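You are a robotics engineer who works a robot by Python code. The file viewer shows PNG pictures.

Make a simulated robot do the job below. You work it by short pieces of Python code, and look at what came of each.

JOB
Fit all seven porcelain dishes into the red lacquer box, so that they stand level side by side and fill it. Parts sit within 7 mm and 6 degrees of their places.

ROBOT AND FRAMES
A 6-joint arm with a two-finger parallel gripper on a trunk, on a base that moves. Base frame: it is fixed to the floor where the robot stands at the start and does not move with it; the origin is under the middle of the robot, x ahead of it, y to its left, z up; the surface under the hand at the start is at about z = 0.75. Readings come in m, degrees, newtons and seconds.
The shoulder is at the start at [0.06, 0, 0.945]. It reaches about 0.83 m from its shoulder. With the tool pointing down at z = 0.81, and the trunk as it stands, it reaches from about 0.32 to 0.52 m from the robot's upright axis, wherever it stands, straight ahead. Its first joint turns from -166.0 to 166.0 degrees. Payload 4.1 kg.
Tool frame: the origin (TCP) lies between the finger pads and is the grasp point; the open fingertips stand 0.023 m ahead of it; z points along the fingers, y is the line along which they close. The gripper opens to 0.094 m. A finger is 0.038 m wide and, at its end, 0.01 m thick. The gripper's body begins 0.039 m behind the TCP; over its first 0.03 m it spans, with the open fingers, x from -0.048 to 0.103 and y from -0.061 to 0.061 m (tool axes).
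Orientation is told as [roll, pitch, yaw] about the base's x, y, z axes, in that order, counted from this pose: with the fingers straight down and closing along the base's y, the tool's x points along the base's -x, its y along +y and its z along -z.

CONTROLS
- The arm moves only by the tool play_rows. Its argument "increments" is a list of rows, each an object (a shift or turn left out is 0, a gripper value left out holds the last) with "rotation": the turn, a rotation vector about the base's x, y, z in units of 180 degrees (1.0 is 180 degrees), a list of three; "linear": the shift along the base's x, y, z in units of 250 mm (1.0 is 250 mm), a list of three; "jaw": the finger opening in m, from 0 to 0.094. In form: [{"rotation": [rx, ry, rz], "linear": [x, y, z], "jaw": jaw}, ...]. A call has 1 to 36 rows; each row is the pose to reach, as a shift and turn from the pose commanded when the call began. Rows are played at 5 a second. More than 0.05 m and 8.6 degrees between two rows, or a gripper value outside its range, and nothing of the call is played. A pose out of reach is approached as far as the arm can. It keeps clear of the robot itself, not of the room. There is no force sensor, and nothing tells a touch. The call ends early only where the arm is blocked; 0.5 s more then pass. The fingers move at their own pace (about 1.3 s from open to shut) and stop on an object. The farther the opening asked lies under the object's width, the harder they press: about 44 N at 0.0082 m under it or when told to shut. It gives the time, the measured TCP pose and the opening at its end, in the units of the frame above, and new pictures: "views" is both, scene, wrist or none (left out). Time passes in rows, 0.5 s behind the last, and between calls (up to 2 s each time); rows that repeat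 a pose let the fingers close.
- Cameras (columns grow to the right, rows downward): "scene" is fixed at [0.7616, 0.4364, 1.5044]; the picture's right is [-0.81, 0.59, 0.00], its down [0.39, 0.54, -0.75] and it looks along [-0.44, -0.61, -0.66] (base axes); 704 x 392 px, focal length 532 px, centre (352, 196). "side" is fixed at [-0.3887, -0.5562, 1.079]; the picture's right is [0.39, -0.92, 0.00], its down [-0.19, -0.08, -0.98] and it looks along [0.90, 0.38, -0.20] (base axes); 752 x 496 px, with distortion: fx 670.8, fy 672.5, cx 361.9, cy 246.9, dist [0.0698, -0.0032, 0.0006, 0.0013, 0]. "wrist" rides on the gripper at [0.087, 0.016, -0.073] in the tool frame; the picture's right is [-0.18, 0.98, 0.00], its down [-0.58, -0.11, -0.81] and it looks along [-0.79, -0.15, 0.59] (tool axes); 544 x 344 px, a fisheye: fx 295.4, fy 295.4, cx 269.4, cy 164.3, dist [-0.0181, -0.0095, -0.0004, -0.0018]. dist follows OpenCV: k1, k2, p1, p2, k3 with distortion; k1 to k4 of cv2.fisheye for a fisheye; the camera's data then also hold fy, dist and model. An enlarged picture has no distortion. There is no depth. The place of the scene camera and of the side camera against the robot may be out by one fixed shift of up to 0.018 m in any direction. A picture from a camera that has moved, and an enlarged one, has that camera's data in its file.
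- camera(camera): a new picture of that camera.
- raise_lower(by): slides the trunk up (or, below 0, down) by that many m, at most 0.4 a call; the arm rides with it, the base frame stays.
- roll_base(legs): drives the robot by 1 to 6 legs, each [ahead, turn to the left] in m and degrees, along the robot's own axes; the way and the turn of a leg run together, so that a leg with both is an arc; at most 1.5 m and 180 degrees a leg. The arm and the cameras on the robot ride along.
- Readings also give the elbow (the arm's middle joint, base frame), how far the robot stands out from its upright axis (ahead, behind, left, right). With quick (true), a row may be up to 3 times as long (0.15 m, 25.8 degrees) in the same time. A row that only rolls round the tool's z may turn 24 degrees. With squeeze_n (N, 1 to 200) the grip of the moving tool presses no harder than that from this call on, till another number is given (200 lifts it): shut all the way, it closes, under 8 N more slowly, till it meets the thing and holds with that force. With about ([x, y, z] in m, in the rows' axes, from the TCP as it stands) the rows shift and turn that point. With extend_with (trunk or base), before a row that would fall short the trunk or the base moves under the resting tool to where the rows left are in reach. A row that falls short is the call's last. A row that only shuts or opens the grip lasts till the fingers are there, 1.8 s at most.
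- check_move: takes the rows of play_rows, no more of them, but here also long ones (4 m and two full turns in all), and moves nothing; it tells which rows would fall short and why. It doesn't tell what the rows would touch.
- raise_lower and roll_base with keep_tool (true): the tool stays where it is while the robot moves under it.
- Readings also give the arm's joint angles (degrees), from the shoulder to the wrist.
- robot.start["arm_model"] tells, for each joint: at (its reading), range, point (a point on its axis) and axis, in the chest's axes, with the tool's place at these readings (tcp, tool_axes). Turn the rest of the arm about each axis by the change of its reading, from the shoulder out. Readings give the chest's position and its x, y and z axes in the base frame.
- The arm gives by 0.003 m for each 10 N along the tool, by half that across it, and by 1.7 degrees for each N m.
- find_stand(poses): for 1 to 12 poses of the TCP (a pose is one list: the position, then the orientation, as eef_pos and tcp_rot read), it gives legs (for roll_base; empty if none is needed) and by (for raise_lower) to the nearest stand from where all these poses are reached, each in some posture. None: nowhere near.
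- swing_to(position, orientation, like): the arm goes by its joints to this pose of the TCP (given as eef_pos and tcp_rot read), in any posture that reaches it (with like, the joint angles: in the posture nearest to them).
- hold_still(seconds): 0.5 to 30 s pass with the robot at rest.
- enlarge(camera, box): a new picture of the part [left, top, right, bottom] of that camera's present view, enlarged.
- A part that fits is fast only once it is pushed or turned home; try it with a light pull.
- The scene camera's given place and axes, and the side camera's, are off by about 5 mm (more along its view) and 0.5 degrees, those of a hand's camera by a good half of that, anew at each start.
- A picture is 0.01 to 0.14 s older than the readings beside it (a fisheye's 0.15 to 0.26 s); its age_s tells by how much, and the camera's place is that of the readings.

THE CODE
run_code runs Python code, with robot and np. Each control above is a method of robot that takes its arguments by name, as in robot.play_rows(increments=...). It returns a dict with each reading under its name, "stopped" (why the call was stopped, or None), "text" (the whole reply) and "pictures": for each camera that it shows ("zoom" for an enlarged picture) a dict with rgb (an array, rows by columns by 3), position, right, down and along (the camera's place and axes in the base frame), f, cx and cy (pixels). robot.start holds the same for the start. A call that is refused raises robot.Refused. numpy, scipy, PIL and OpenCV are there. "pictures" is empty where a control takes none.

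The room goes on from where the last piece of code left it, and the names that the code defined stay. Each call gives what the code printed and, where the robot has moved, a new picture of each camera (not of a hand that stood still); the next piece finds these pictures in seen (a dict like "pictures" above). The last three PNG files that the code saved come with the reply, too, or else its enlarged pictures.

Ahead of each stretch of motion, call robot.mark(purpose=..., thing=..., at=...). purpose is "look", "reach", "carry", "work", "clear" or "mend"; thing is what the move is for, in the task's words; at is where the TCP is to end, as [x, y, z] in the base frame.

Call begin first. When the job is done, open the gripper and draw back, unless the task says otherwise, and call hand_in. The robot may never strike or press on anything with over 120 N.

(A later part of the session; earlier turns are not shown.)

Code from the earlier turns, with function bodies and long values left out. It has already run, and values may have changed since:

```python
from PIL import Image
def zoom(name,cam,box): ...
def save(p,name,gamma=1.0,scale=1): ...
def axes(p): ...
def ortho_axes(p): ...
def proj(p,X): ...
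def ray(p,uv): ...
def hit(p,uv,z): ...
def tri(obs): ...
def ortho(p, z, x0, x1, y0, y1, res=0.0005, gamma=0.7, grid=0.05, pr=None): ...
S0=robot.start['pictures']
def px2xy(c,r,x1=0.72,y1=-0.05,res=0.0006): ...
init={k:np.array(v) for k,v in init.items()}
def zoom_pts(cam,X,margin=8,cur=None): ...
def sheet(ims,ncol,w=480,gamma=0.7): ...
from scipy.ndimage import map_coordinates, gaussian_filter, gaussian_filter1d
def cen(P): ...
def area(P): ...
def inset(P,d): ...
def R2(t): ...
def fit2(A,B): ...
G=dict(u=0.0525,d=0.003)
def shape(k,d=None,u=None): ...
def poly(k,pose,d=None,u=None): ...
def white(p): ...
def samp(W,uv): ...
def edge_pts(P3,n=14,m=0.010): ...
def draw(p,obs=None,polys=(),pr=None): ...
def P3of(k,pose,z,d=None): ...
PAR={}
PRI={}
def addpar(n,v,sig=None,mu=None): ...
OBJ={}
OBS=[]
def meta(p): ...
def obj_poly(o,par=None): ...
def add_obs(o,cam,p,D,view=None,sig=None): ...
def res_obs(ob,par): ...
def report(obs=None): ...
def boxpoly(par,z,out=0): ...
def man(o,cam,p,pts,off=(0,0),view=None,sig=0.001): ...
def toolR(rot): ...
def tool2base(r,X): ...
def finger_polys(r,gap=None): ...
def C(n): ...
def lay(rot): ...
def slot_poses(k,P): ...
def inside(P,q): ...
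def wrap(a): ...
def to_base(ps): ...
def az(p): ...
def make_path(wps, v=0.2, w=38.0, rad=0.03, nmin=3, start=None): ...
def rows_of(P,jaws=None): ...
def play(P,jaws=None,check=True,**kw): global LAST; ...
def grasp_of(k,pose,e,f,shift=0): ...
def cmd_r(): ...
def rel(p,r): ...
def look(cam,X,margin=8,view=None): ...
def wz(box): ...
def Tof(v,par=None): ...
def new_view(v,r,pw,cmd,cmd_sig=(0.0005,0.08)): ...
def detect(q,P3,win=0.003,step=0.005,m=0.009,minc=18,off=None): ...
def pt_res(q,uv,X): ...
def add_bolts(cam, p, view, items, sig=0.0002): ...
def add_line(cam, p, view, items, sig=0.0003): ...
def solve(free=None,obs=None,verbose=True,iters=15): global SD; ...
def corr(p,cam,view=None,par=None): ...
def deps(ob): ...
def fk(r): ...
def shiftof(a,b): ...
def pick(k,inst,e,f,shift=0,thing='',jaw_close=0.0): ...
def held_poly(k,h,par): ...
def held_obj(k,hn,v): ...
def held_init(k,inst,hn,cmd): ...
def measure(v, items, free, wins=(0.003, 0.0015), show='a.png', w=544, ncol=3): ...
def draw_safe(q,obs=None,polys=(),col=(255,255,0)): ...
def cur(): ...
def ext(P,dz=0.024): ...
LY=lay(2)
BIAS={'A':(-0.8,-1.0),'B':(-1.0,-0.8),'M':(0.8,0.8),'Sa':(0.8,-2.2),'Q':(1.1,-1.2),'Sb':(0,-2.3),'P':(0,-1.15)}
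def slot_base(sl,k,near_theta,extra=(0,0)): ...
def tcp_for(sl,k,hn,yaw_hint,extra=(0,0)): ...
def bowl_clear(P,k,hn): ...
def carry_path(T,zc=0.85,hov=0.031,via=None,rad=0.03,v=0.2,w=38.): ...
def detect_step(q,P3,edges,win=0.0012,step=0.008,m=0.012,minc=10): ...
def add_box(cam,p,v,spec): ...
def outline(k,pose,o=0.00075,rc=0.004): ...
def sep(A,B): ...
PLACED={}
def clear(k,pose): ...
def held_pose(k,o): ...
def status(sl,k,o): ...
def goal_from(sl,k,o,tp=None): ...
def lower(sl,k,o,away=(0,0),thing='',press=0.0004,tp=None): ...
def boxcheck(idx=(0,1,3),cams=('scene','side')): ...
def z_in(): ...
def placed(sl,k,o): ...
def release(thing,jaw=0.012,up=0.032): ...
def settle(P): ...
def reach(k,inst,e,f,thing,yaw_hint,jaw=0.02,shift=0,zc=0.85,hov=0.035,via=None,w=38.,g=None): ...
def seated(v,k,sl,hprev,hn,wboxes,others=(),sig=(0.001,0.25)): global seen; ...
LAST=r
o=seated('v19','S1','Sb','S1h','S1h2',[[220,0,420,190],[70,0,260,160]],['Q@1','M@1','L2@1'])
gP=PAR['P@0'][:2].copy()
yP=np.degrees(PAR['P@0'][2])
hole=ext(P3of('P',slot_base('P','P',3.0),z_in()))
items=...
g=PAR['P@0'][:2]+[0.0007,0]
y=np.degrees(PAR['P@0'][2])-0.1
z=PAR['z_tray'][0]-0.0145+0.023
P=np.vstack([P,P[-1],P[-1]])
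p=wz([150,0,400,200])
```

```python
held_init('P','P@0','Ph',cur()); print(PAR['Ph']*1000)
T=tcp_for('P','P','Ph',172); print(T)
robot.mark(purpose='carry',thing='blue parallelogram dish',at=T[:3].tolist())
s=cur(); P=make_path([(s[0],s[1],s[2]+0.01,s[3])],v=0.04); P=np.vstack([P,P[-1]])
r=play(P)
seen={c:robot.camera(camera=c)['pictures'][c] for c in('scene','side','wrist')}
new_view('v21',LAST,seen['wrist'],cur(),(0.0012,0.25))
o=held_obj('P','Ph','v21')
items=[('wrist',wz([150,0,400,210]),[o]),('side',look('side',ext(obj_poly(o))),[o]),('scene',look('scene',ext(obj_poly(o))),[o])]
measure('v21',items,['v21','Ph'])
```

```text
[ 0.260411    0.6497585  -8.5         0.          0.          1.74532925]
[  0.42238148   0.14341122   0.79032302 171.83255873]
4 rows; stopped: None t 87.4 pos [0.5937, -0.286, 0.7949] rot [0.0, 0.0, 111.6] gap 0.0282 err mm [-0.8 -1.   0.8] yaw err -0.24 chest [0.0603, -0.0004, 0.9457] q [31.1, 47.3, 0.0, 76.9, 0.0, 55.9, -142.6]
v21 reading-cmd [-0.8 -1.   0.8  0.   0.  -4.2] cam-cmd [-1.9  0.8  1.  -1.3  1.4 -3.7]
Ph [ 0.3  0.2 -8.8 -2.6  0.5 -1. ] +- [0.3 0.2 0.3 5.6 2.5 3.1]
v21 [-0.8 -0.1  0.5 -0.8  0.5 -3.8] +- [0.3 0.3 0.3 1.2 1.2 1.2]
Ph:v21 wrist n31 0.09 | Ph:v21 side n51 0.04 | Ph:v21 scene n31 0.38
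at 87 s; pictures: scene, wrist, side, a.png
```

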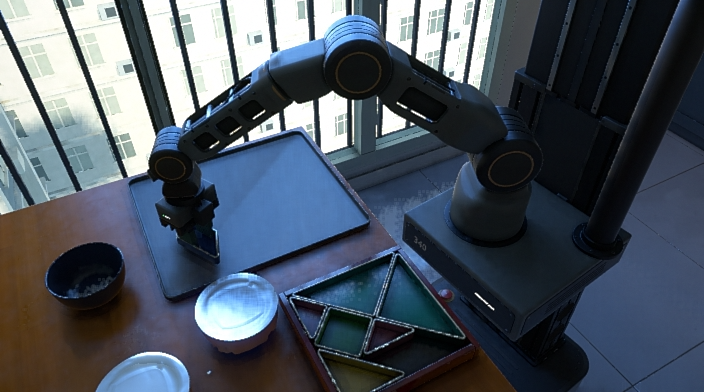

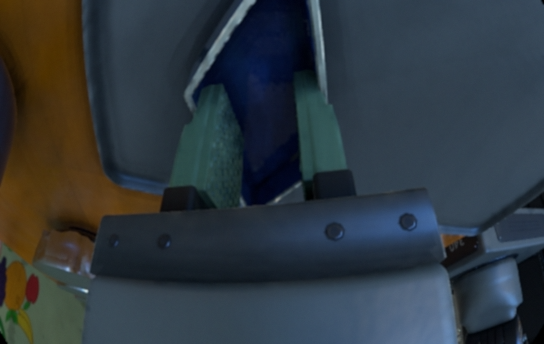

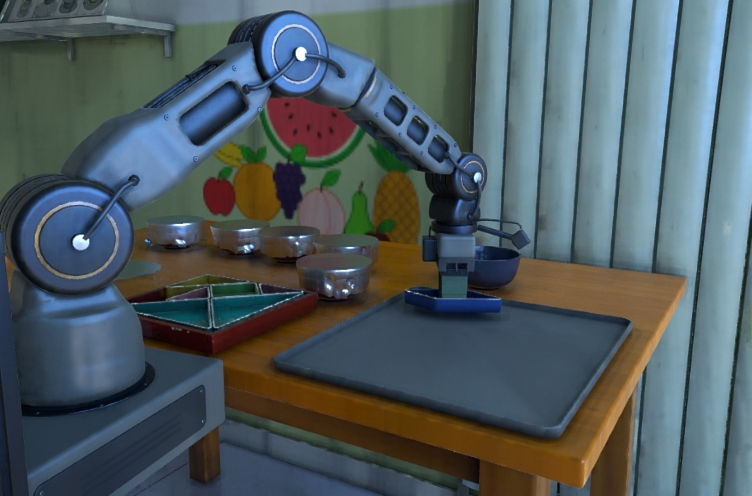

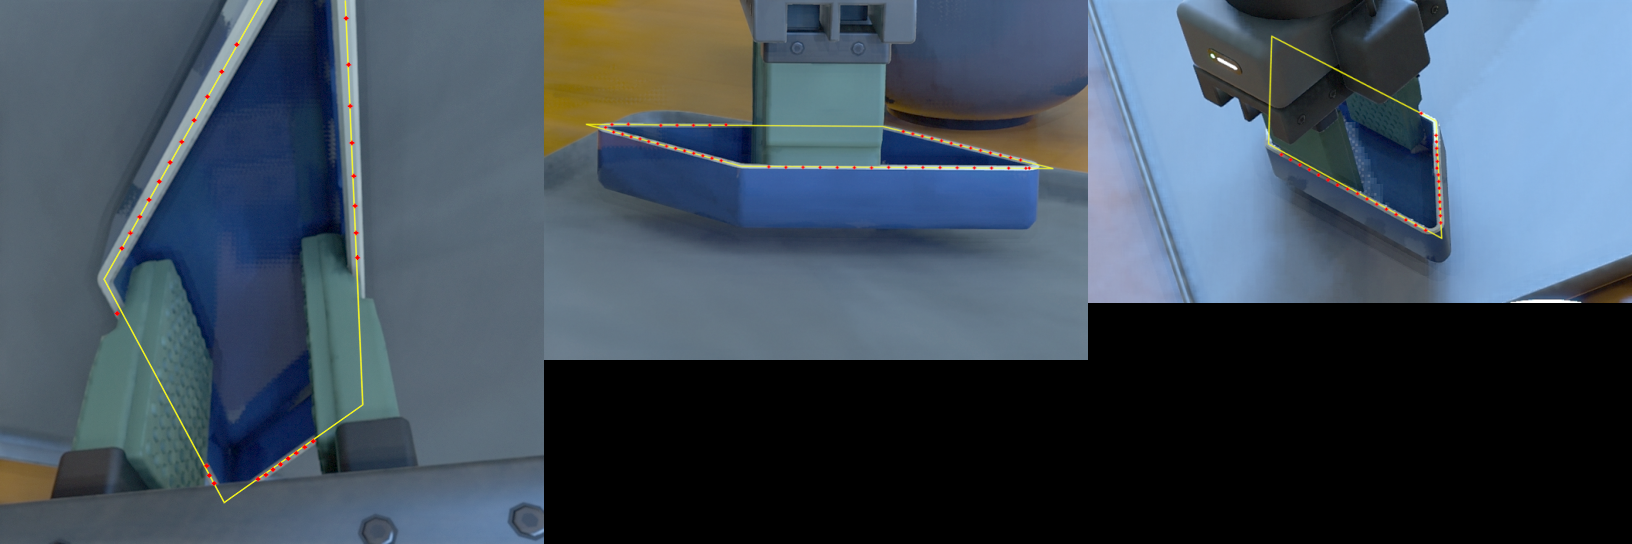

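```python
BIAS['P']=(1.05,-1.5); print(clear('P',slot_base('P','P',3.0)))
T=tcp_for('P','P','Ph',172); T[0]+=0.0009; T[3]+=0.1; print(T)
P=carry_path(T,zc=0.86,via=[(0.478,-0.11,0.885,140)],rad=[0.035,0.1,0.025],v=0.17); P=np.vstack([P,P[-1]]); print(len(P),bowl_clear(P,'P','Ph'))
assert bowl_clear(P,'P','Ph')>0.012
robot.mark(purpose='carry',thing='blue parallelogram dish',at=T[:3].tolist())
r=play(P)
seen={c:robot.camera(camera=c)['pictures'][c] for c in('scene','side','wrist')}
new_view('v22',LAST,seen['wrist'],cur(),(0.0012,0.25))
addpar('Ph2',PAR['Ph'],[0.001]*3+[0.02]*3)
o=held_obj('P','Ph2','v22')
Wb=[wz([150,0,400,210]),wz([300,0,544,220]),wz([40,0,260,160])]
items=[('wrist',Wb[0],[o]),('wrist',Wb[1],['L2@1','Q@1','S1@1']),('wrist',Wb[2],['M@1']),('side',look('side',ext(obj_poly(o))),[o]),('scene',look('scene',ext(obj_poly(o))),[o])]
measure('v22',items,['v22','Ph2'])
ps,zs,tp=status('P','P',o)
```

```text
{'-x': 9.6, '+y': 2.7, 'A': 2.4, 'M': 2.3, 'Q': 9.4, 'Sb': 2.7}
[  0.424283     0.14295908   0.79066948 172.09264325]
22 0.06015294902484043
22 rows; stopped: None t 91.9 pos [0.4241, 0.1428, 0.822] rot [-0.1, 0.0, 172.3] gap 0.0282 err mm [-0.2 -0.2  0.3] yaw err 0.21 chest [0.0603, -0.0003, 0.9457] q [-25.0, 12.0, 0.0, 130.3, 0.1, 37.6, -147.3]
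v22 reading-cmd [-0.2 -0.2  0.3  1.7 -0.2  3.6] cam-cmd [-1.5 -0.1 -0.6  1.8 -1.3  4.3]
v22 [-0.6  0.1 -0.2  0.9 -0.9  1. ] +- [0.1 0.1 0.2 1.1 1.1 1. ]
Ph2 [ 0.4  0.5 -8.7 -2.1 -0.2  1.6] +- [0.3 0.2 0.2 6.6 2.7 2.9]
Ph2:v22 wrist n32 0.19 | L2@1 wrist n35 0.39 | Q@1 wrist n34 0.30 | S1@1 wrist n42 0.34 | M@1 wrist n13 0.07 | Ph2:v22 side n36 0.08 | Ph2:v22 scene n42 0.20
offset from target (box axes) mm [ 0.21 -0.15] deg 0.31 corner z above seated [31.1 31.  30.9 31. ] clear {'-x': 9.7, '+y': 2.7, 'A': 2.2, 'M': 2.0, 'Q': 9.4, 'Sb': 2.7} at target {'-x': 9.6, '+y': 2.7, 'A': 2.4, 'M': 2.3, 'Q': 9.4, 'Sb': 2.7}
at 92 s; pictures: scene, wrist, side, a.png
```

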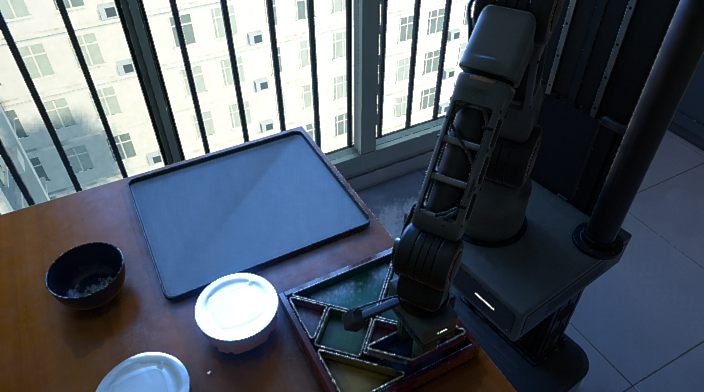

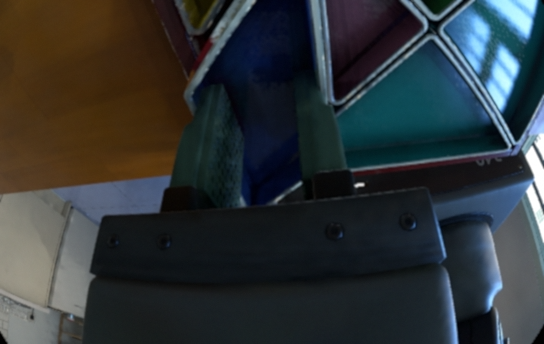

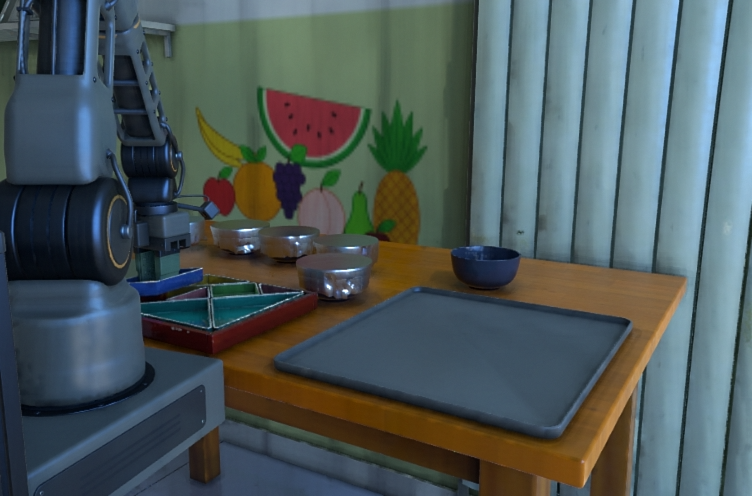

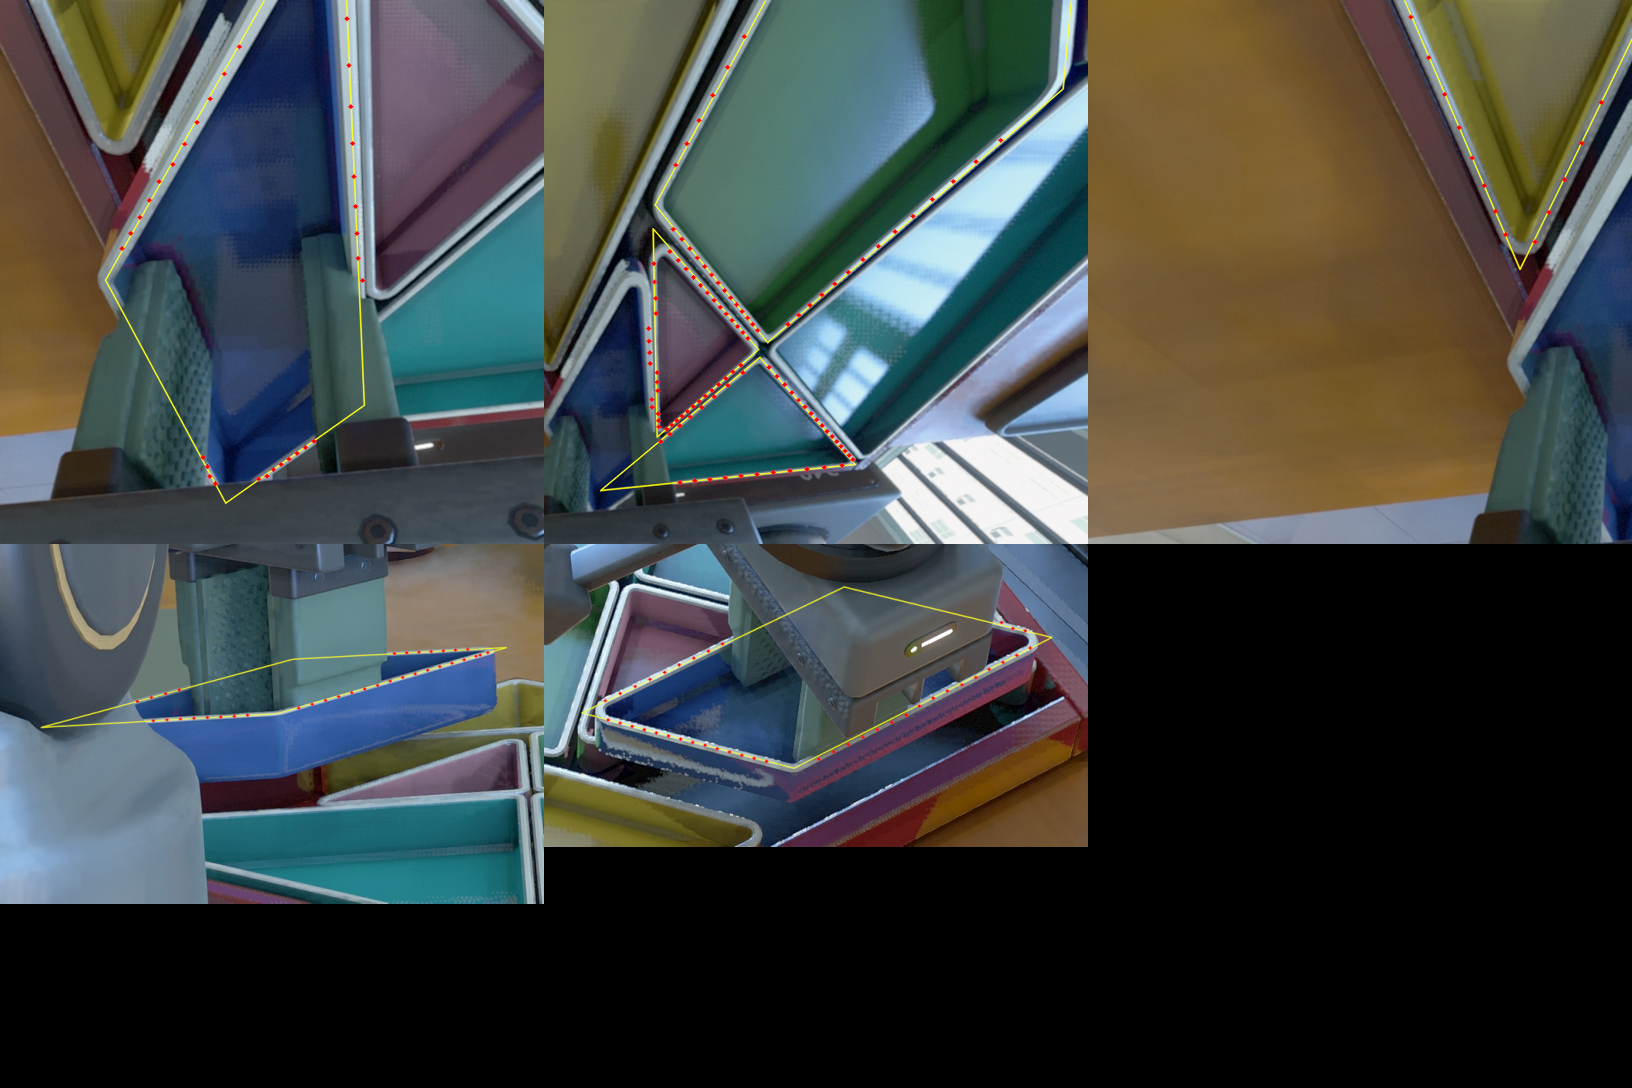

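```python
r=lower('P','P',o,away=(0,0),thing='blue parallelogram dish',press=0.0005)
o=seated('v23','P','P','Ph2','Ph3',[[150,0,400,210],[300,0,544,220]],['S1@1','Q@1'])
```

```text
goal [  0.42409269   0.1431296    0.79067958 171.78721805] from [  0.424283     0.14295908   0.82166948 172.09264325]
10 rows; stopped: None t 94.1 pos [0.4236, 0.143, 0.7899] rot [-0.2, 0.0, 171.7] gap 0.0282 err mm [-0.5 -0.1 -0.3] yaw err -0.09 chest [0.0603, -0.0003, 0.9458] q [-25.1, 16.9, 0.0, 131.0, 0.1, 32.1, -146.7]
v23 reading-cmd [-0.5 -0.1 -0.3  3.5 -0.5 -1.5] cam-cmd [-1.5 -1.1  0.3  0.3 -2.3 -0.3]
v23 [-0.7 -0.3  0.2  1.1 -1.5 -1.3] +- [0.2 0.1 0.2 1.1 1.2 1.1]
Ph3 [  0.8   0.5  -9.8   7.9 -18.1  -1.3] +- [ 0.2  0.1  0.2 11.3  3.8  2.3]
Ph3:v23 wrist n34 0.16 | S1@1 wrist n21 0.15 | Ph3:v23 wrist n34 0.07 | S1@1 wrist n42 0.23 | Q@1 wrist n29 0.10 | Ph3:v23 side n25 0.62 | Ph3:v23 scene n42 0.39
offset from target (box axes) mm [-0.51 -0.41] deg -0.3 corner z above seated [-1.8 -0.1 -0.6 -2.3] clear {'-x': 9.2, '+y': 2.7, 'A': 1.7, 'M': 3.0, 'Q': 9.3, 'Sb': 1.9} at target {'-x': 9.6, '+y': 2.7, 'A': 2.4, 'M': 2.3, 'Q': 9.4, 'Sb': 2.7}
at 94 s; pictures: scene, wrist, side, a.png
```

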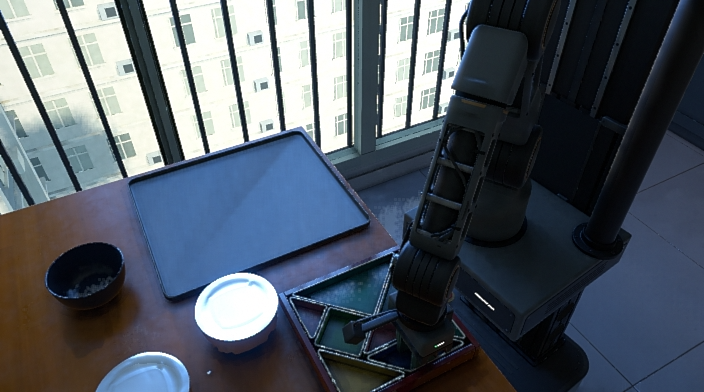

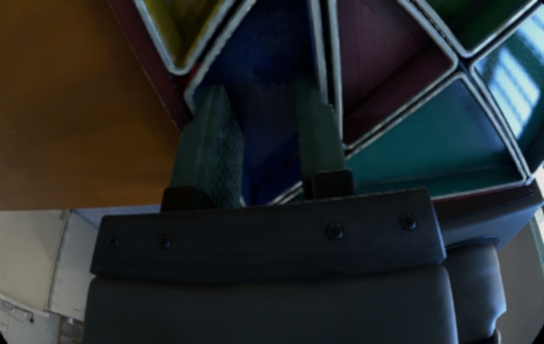

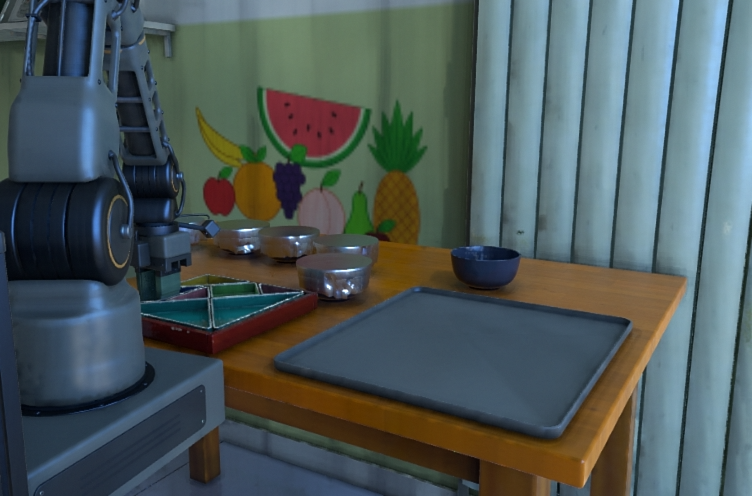

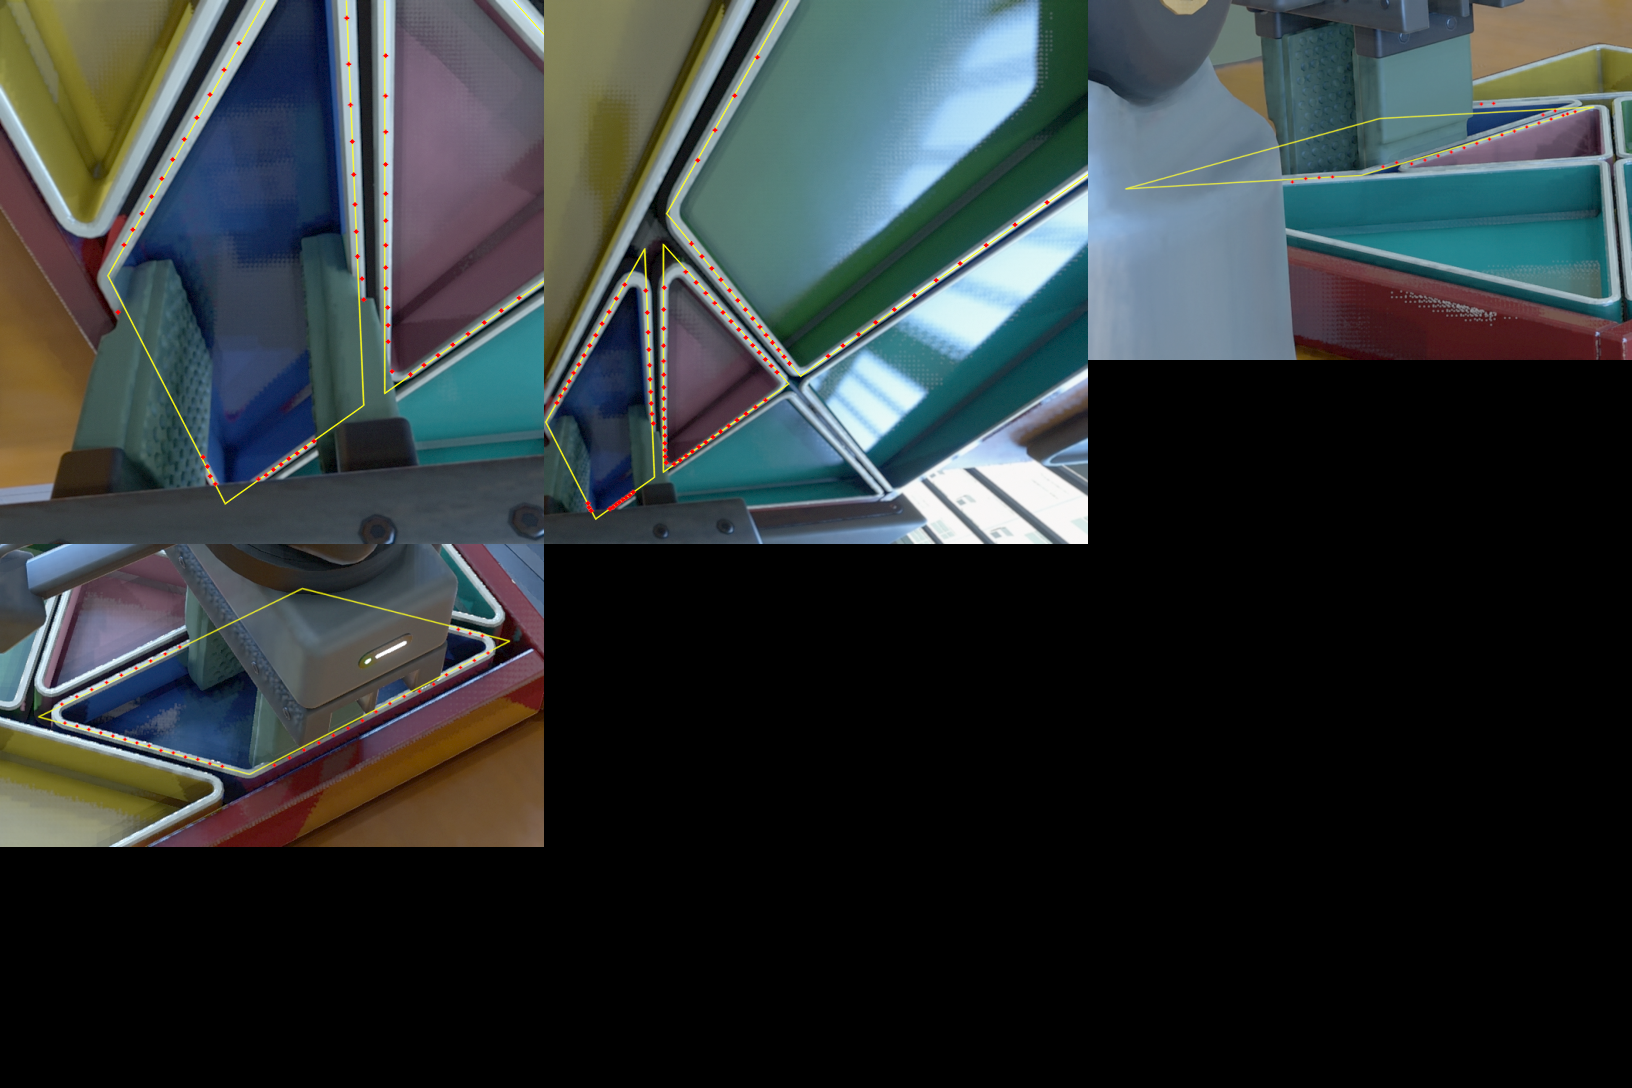

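```python
placed('P','P',o)
s=cur(); e=(0.43,-0.14,0.97,100)
robot.mark(purpose='clear',thing='blue parallelogram dish',at=list(e[:3]))
P=np.vstack([s,make_path([(s[0],s[1],s[2]+0.07,s[3]),e],rad=0.035,v=0.17)]); P=np.vstack([P,P[-1]])
jaws=[0.018]+[0.018 if q[2]<s[2]+0.045 else 0.094 for q in P[1:]]
print(P.round(3)[:6],jaws)
r=play(P,jaws)
```

```text
[[  0.424   0.143   0.79  171.787]
 [  0.424   0.143   0.795 171.787]
 [  0.424   0.143   0.811 171.787]
 [  0.424   0.142   0.836 171.56 ]
 [  0.424   0.127   0.863 167.687]
 [  0.425   0.099   0.877 160.631]] [0.018, 0.018, 0.018, 0.094, 0.094, 0.094, 0.094, 0.094, 0.094, 0.094, 0.094, 0.094, 0.094, 0.094, 0.094, 0.094, 0.094]
17 rows; stopped: None t 98.0 pos [0.431, -0.1414, 0.9692] rot [-0.1, 0.1, 100.1] gap 0.0937 err mm [ 1.  -1.4 -0.8] yaw err 0.1 chest [0.0604, -0.0005, 0.9457] q [24.4, -2.9, 0.0, 118.3, -0.1, 64.5, -124.4]
at 98 s; pictures: scene, wrist, side
```

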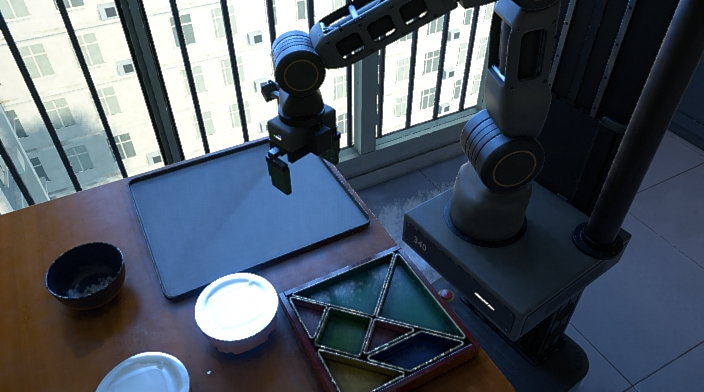

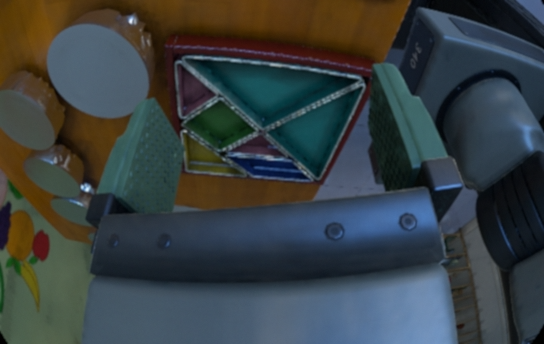

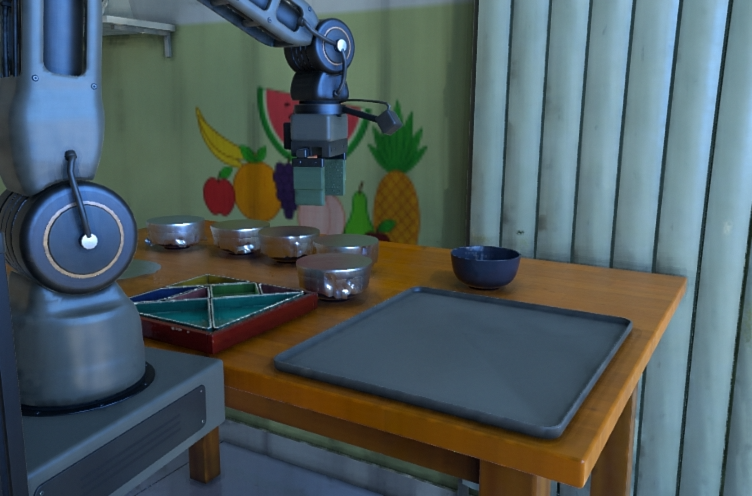

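```python
new_view('v24',LAST,seen['wrist'],cur(),(0.0012,0.25))
objs=[]
for sl,(k,inst) in PLACED.items():
    n=k+'@f'; ps=PAR[inst]; addpar(n,[ps[0],ps[1],z_in(),0,0,ps[2]],[0.005]*3+[0.05]*3)
    OBJ[n]=('f',(lambda k,n:lambda par:held_poly(k,par[n],par))(k,n),[n,'u','d']); objs.append(n)
items=[('scene',look('scene',ext(obj_poly(n))),[n]) for n in objs]+[('wrist',look('wrist',obj_poly(n),6,'v24'),[n]) for n in objs]
pw=look('wrist',obj_poly('box_out'),6,'v24')
add_box('wrist',pw,'v24',[('box_out',[0,1,3])])
measure('v24',items,['v24']+objs,wins=(0.0015,0.001),ncol=4,w=400)
b=PAR['box']
for sl,(k,inst) in PLACED.items():
    h=PAR[k+'@f']; best=min(slot_poses(k,LY[sl]),key=lambda ps:abs(wrap(np.degrees(ps[2]+b[2]-h[5]))))
    d=(h[:2]-b[:2])@R2(b[2])-best[:2]*G['u']
    print(sl,k,'off mm',(d*1000).round(1),'deg',round(wrap(np.degrees(h[5]-best[2]-b[2])),2),'rim z',round(h[2]*1000,1),'tilt deg',round(np.degrees(np.hypot(h[3],h[4])),2))
Image.fromarray(sheet([look('scene',ext(obj_poly('box_out')),4),look('side',ext(obj_poly('box_out')),4)],2,w=760,gamma=0.6)).save('b.png'); save(pw,'c.png',0.6,2)
```

```text
v24 reading-cmd [ 1.  -1.4 -0.8 -1.4 -2.   1.7] cam-cmd [-0.9 -0.   1.  -2.5  0.8  2.5]
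box_out [0, 1, 3] 19 [(0, np.float64(-0.8)), (1, np.float64(0.25)), (3, np.float64(0.75))]
v24 [-0.8 -0.1  0.3  0.4  1.4  5.3] +- [0.3 0.3 0.3 1.  1.  1. ]
L2@f [  365.5    67.6   782.1     4.7     7.6 -1720.5] +- [0.2 0.3 0.4 3.4 6.5 3. ]
L1@f [ 426.7  -15.6  780.8   10.3    6.7 -148.7] +- [0.3 0.2 0.3 4.5 3.5 2.5]
M@f [ 521.1  120.7  780.9  -15.8   21.4 -929.5] +- [0.4 0.4 0.4 5.3 8.9 6. ]
S2@f [ 519.8  -11.9  782.6   57.8  -54.6 1424.9] +- [ 0.2  0.3  0.4 11.4 18.5  6.5]
Q@f [  491.7    49.1   781.7    30.7    24.1 -2488.9] +- [0.2 0.3 0.3 8.  6.8 7.5]
S1@f [ 444.2   92.4  781.     3.3   24.3 3003.7] +- [0.3 0.2 0.3 9.4 7.6 7.3]
P@f [ 424.9  142.5  781.5    3.1    5.8 2991.3] +- [0.3 0.3 0.3 5.6 4.2 3.9]
L2@f scene n48 0.32 | L1@f scene n48 0.12 | M@f scene n36 0.20 | S2@f scene n42 0.51 | Q@f scene n56 0.43 | S1@f scene n42 0.43 | P@f scene n60 0.51 | L2@f wrist n48 0.06 | L1@f wrist n48 0.15 | M@f wrist n32 0.18 | S2@f wrist n41 0.32 | Q@f wrist n42 0.15 | S1@f wrist n42 0.13 | P@f wrist n60 0.12
A L2 off mm [ 0.5 -1.5] deg -0.51 rim z 782.1 tilt deg 0.51
B L1 off mm [-0.6 -1.9] deg -0.45 rim z 780.8 tilt deg 0.7
M M off mm [ 0.3 -0.4] deg -0.19 rim z 780.9 tilt deg 1.52
Sa S2 off mm [-0.8 -3.5] deg -0.29 rim z 782.6 tilt deg 4.56
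Q Q off mm [-0.4 -2.1] deg 0.46 rim z 781.7 tilt deg 2.24
Sb S1 off mm [ 1.5 -2.6] deg 0.17 rim z 781.0 tilt deg 1.4
P P off mm [ 2.8 -1.6] deg -0.54 rim z 781.5 tilt deg 0.37
at 98 s; pictures: a.png, b.png, c.png
```

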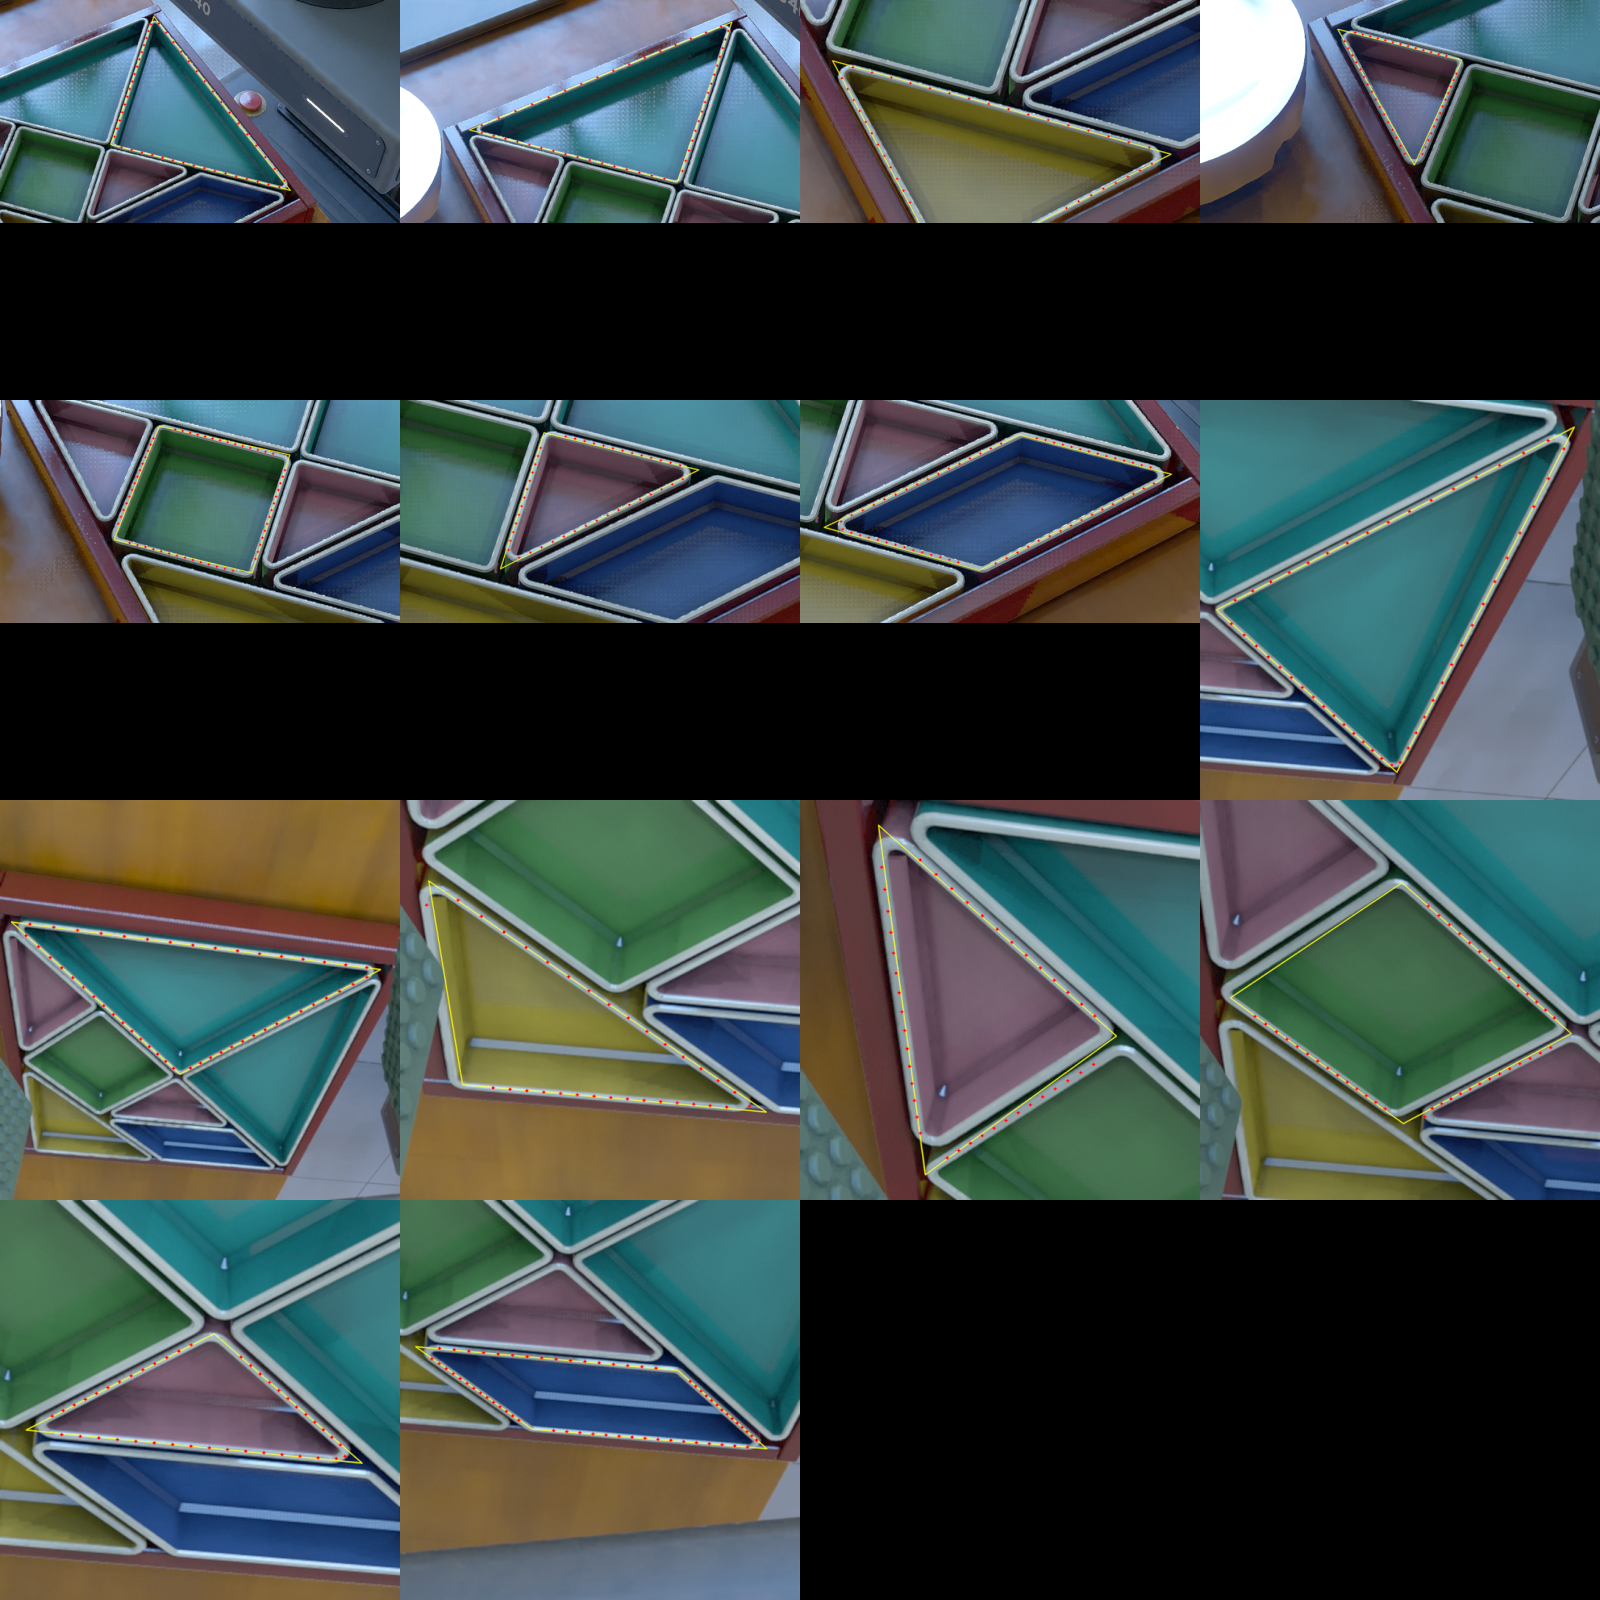

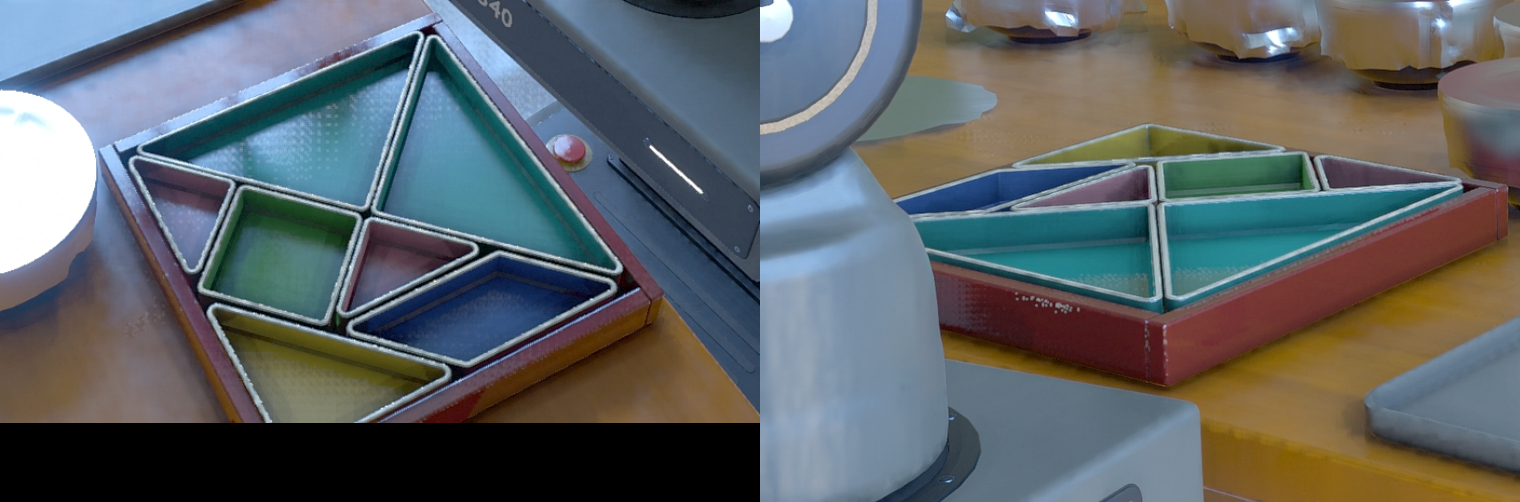

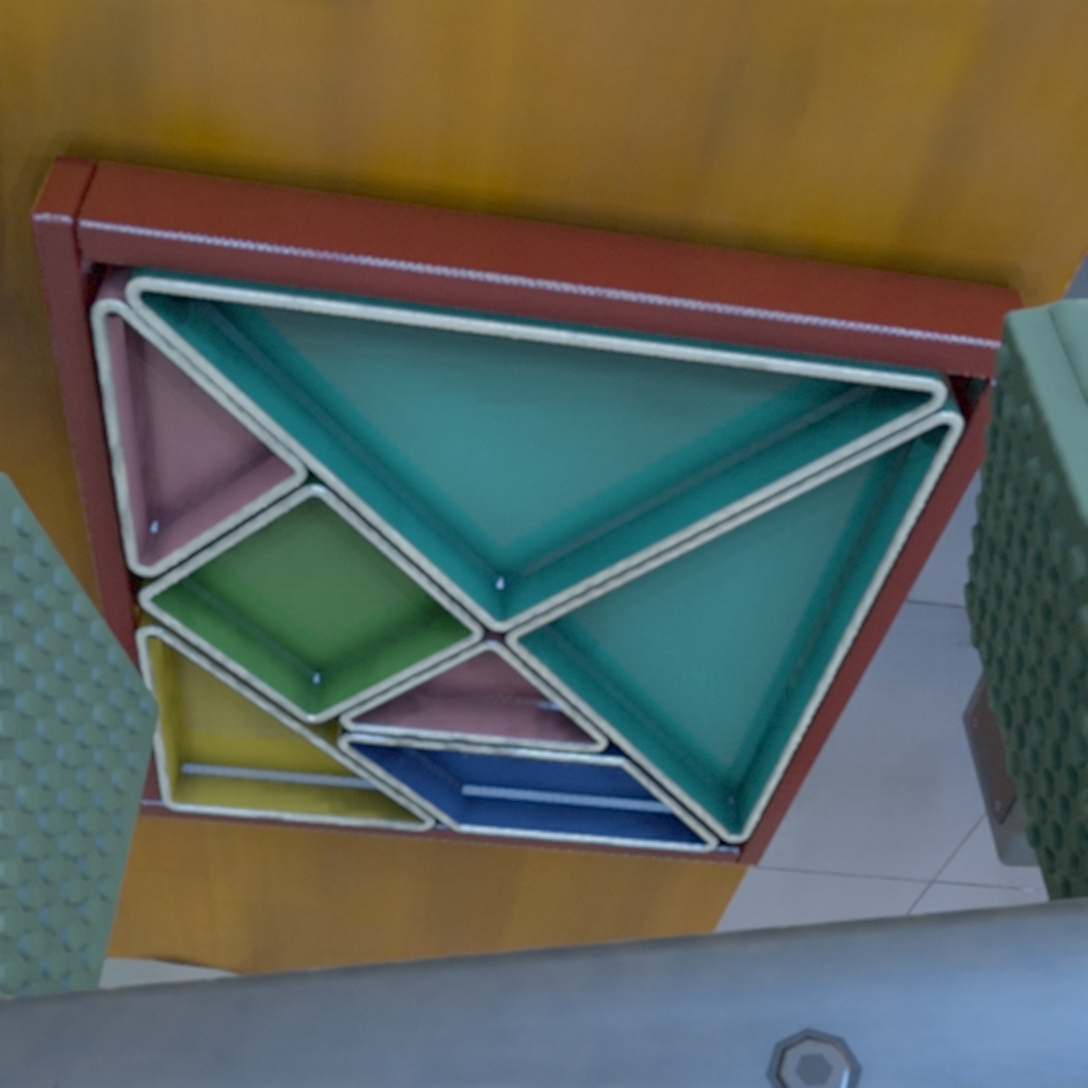

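```python
OBS[:]=[ob for ob in OBS if ob['view']!='v24']
PRI['v24']=(PRI['v24'][0],np.array([0.003]*3+[0.02]*3))
def man_pts(o,pts): man(o,'wrist',pw,[(e,u/2,v/2) for e,u,v in pts],view='v24')
# coarse alignment of the wrist view on all rims together
Wg=gaussian_filter(white(pw),1.0); pts=np.vstack([np.vstack(edge_pts(obj_poly(i),20)) for _,i in PLACED.values()])
from scipy.optimize import minimize
base=PRI['v24'][0].copy(); sc_=np.array([.001]*3+[.004]*3)
def cost(x):
    PAR['v24'][:]=base+x*sc_; return -np.nanmean(samp(Wg,proj(corr(pw,'wrist','v24'),pts)))
rs=min((minimize(cost,np.r_[a,c,0,0,0,e],method='Powell') for a in(-1,1) for c in(-1,1) for e in(-2,0,2)),key=lambda r:r.fun); print(rs.x.round(2),cost(rs.x))
for sl,(k,inst) in PLACED.items():
    ps=PAR[inst]; addpar(k+'@f',[ps[0],ps[1],z_in(),0,0,ps[2]],[0.005]*3+[0.05]*3)
PAR['P@f'][:2]=[0.4245,0.143]
measure('v24',items,['v24']+objs,wins=(0.0011,0.0009),show=None)
for sl,(k,inst) in PLACED.items():
    h=PAR[k+'@f']; best=min(slot_poses(k,LY[sl]),key=lambda ps:abs(wrap(np.degrees(ps[2]+b[2]-h[5]))))
    d=(h[:2]-b[:2])@R2(b[2])-best[:2]*G['u']
    print(sl,k,'off mm',(d*1000).round(1),'deg',round(wrap(np.degrees(h[5]-best[2]-b[2])),2),'rim z',round(h[2]*1000,1),'tilt deg',round(np.degrees(np.hypot(h[3],h[4])),2))
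save(draw_safe(corr(pw,'wrist','v24'),None,[obj_poly(n) for n in objs],col=(255,0,0)),'a.png',0.6,2)
p=robot.enlarge(camera='side',box=[190,265,320,325])['pictures']['zoom']
save(draw_safe(corr(p,'side'),None,[P3of(k,PAR[k+'@f'][[0,1,5]],z_in()) for k in init],col=(255,0,0)),'b.png',0.6,2)
# other things: same pixels as at the start?
Image.fromarray(np.vstack([S0['side']['rgb'][200:450,130:700],seen['side']['rgb'][200:450,130:700]])).resize((1140,1000)).save('c.png')
```

```text
[-0.59  3.55 -1.34  0.52 -1.17  3.76] -96.82732
v24 [-0.6  1.8 -0.8  0.7 -5.4 17.8] +- [1.2 1.  1.3 5.6 5.7 3. ]
L2@f [  364.7    67.6   781.4    -0.6    -1.6 -1709.7] +- [0.6 0.6 1.1 5.4 7.8 3.1]
L1@f [ 426.6  -15.1  781.2    1.9   -2.  -139.4] +- [0.5 0.6 1.  5.7 5.3 3.1]
M@f [ 520.8  121.2  781.4   -2.4    0.9 -922.7] +- [0.5 0.7 1.5 6.9 7.9 4.9]
S2@f [ 520.   -11.4  781.5   -7.6    2.9 1424.3] +- [ 0.5  0.7  1.2 10.3 17.   5.4]
Q@f [  492.4    48.9   781.5     1.3    -1.2 -2496.6] +- [0.5 0.7 1.2 6.8 6.8 5.8]
S1@f [ 443.2   92.6  781.5   -4.6   -2.8 3002.7] +- [ 0.5  0.6  1.2 10.   8.3  6.8]
P@f [ 423.1  142.9  781.3   -1.4   -2.8 2998.4] +- [0.6 0.6 1.3 7.5 5.5 4.2]
L2@f scene n48 0.05 | L1@f scene n48 0.05 | M@f scene n37 0.05 | S2@f scene n42 0.06 | Q@f scene n56 0.06 | S1@f scene n42 0.06 | P@f scene n60 0.12 | L2@f wrist n48 0.03 | L1@f wrist n48 0.04 | M@f wrist n46 0.03 | S2@f wrist n42 0.04 | Q@f wrist n56 0.02 | S1@f wrist n42 0.03 | P@f wrist n60 0.03
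A L2 off mm [-0.3 -1.6] deg 0.11 rim z 781.4 tilt deg 0.1
B L1 off mm [-0.8 -1.4] deg 0.08 rim z 781.2 tilt deg 0.16
M M off mm [-0.1  0. ] deg 0.2 rim z 781.4 tilt deg 0.15
Sa S2 off mm [-0.6 -3. ] deg -0.33 rim z 781.5 tilt deg 0.47
Q Q off mm [ 0.3 -2.2] deg 0.02 rim z 781.5 tilt deg 0.1
Sb S1 off mm [ 0.5 -2.5] deg 0.11 rim z 781.5 tilt deg 0.31
P P off mm [ 1.1 -1.4] deg -0.14 rim z 781.3 tilt deg 0.18
at 98 s; pictures: a.png, b.png, c.png
```

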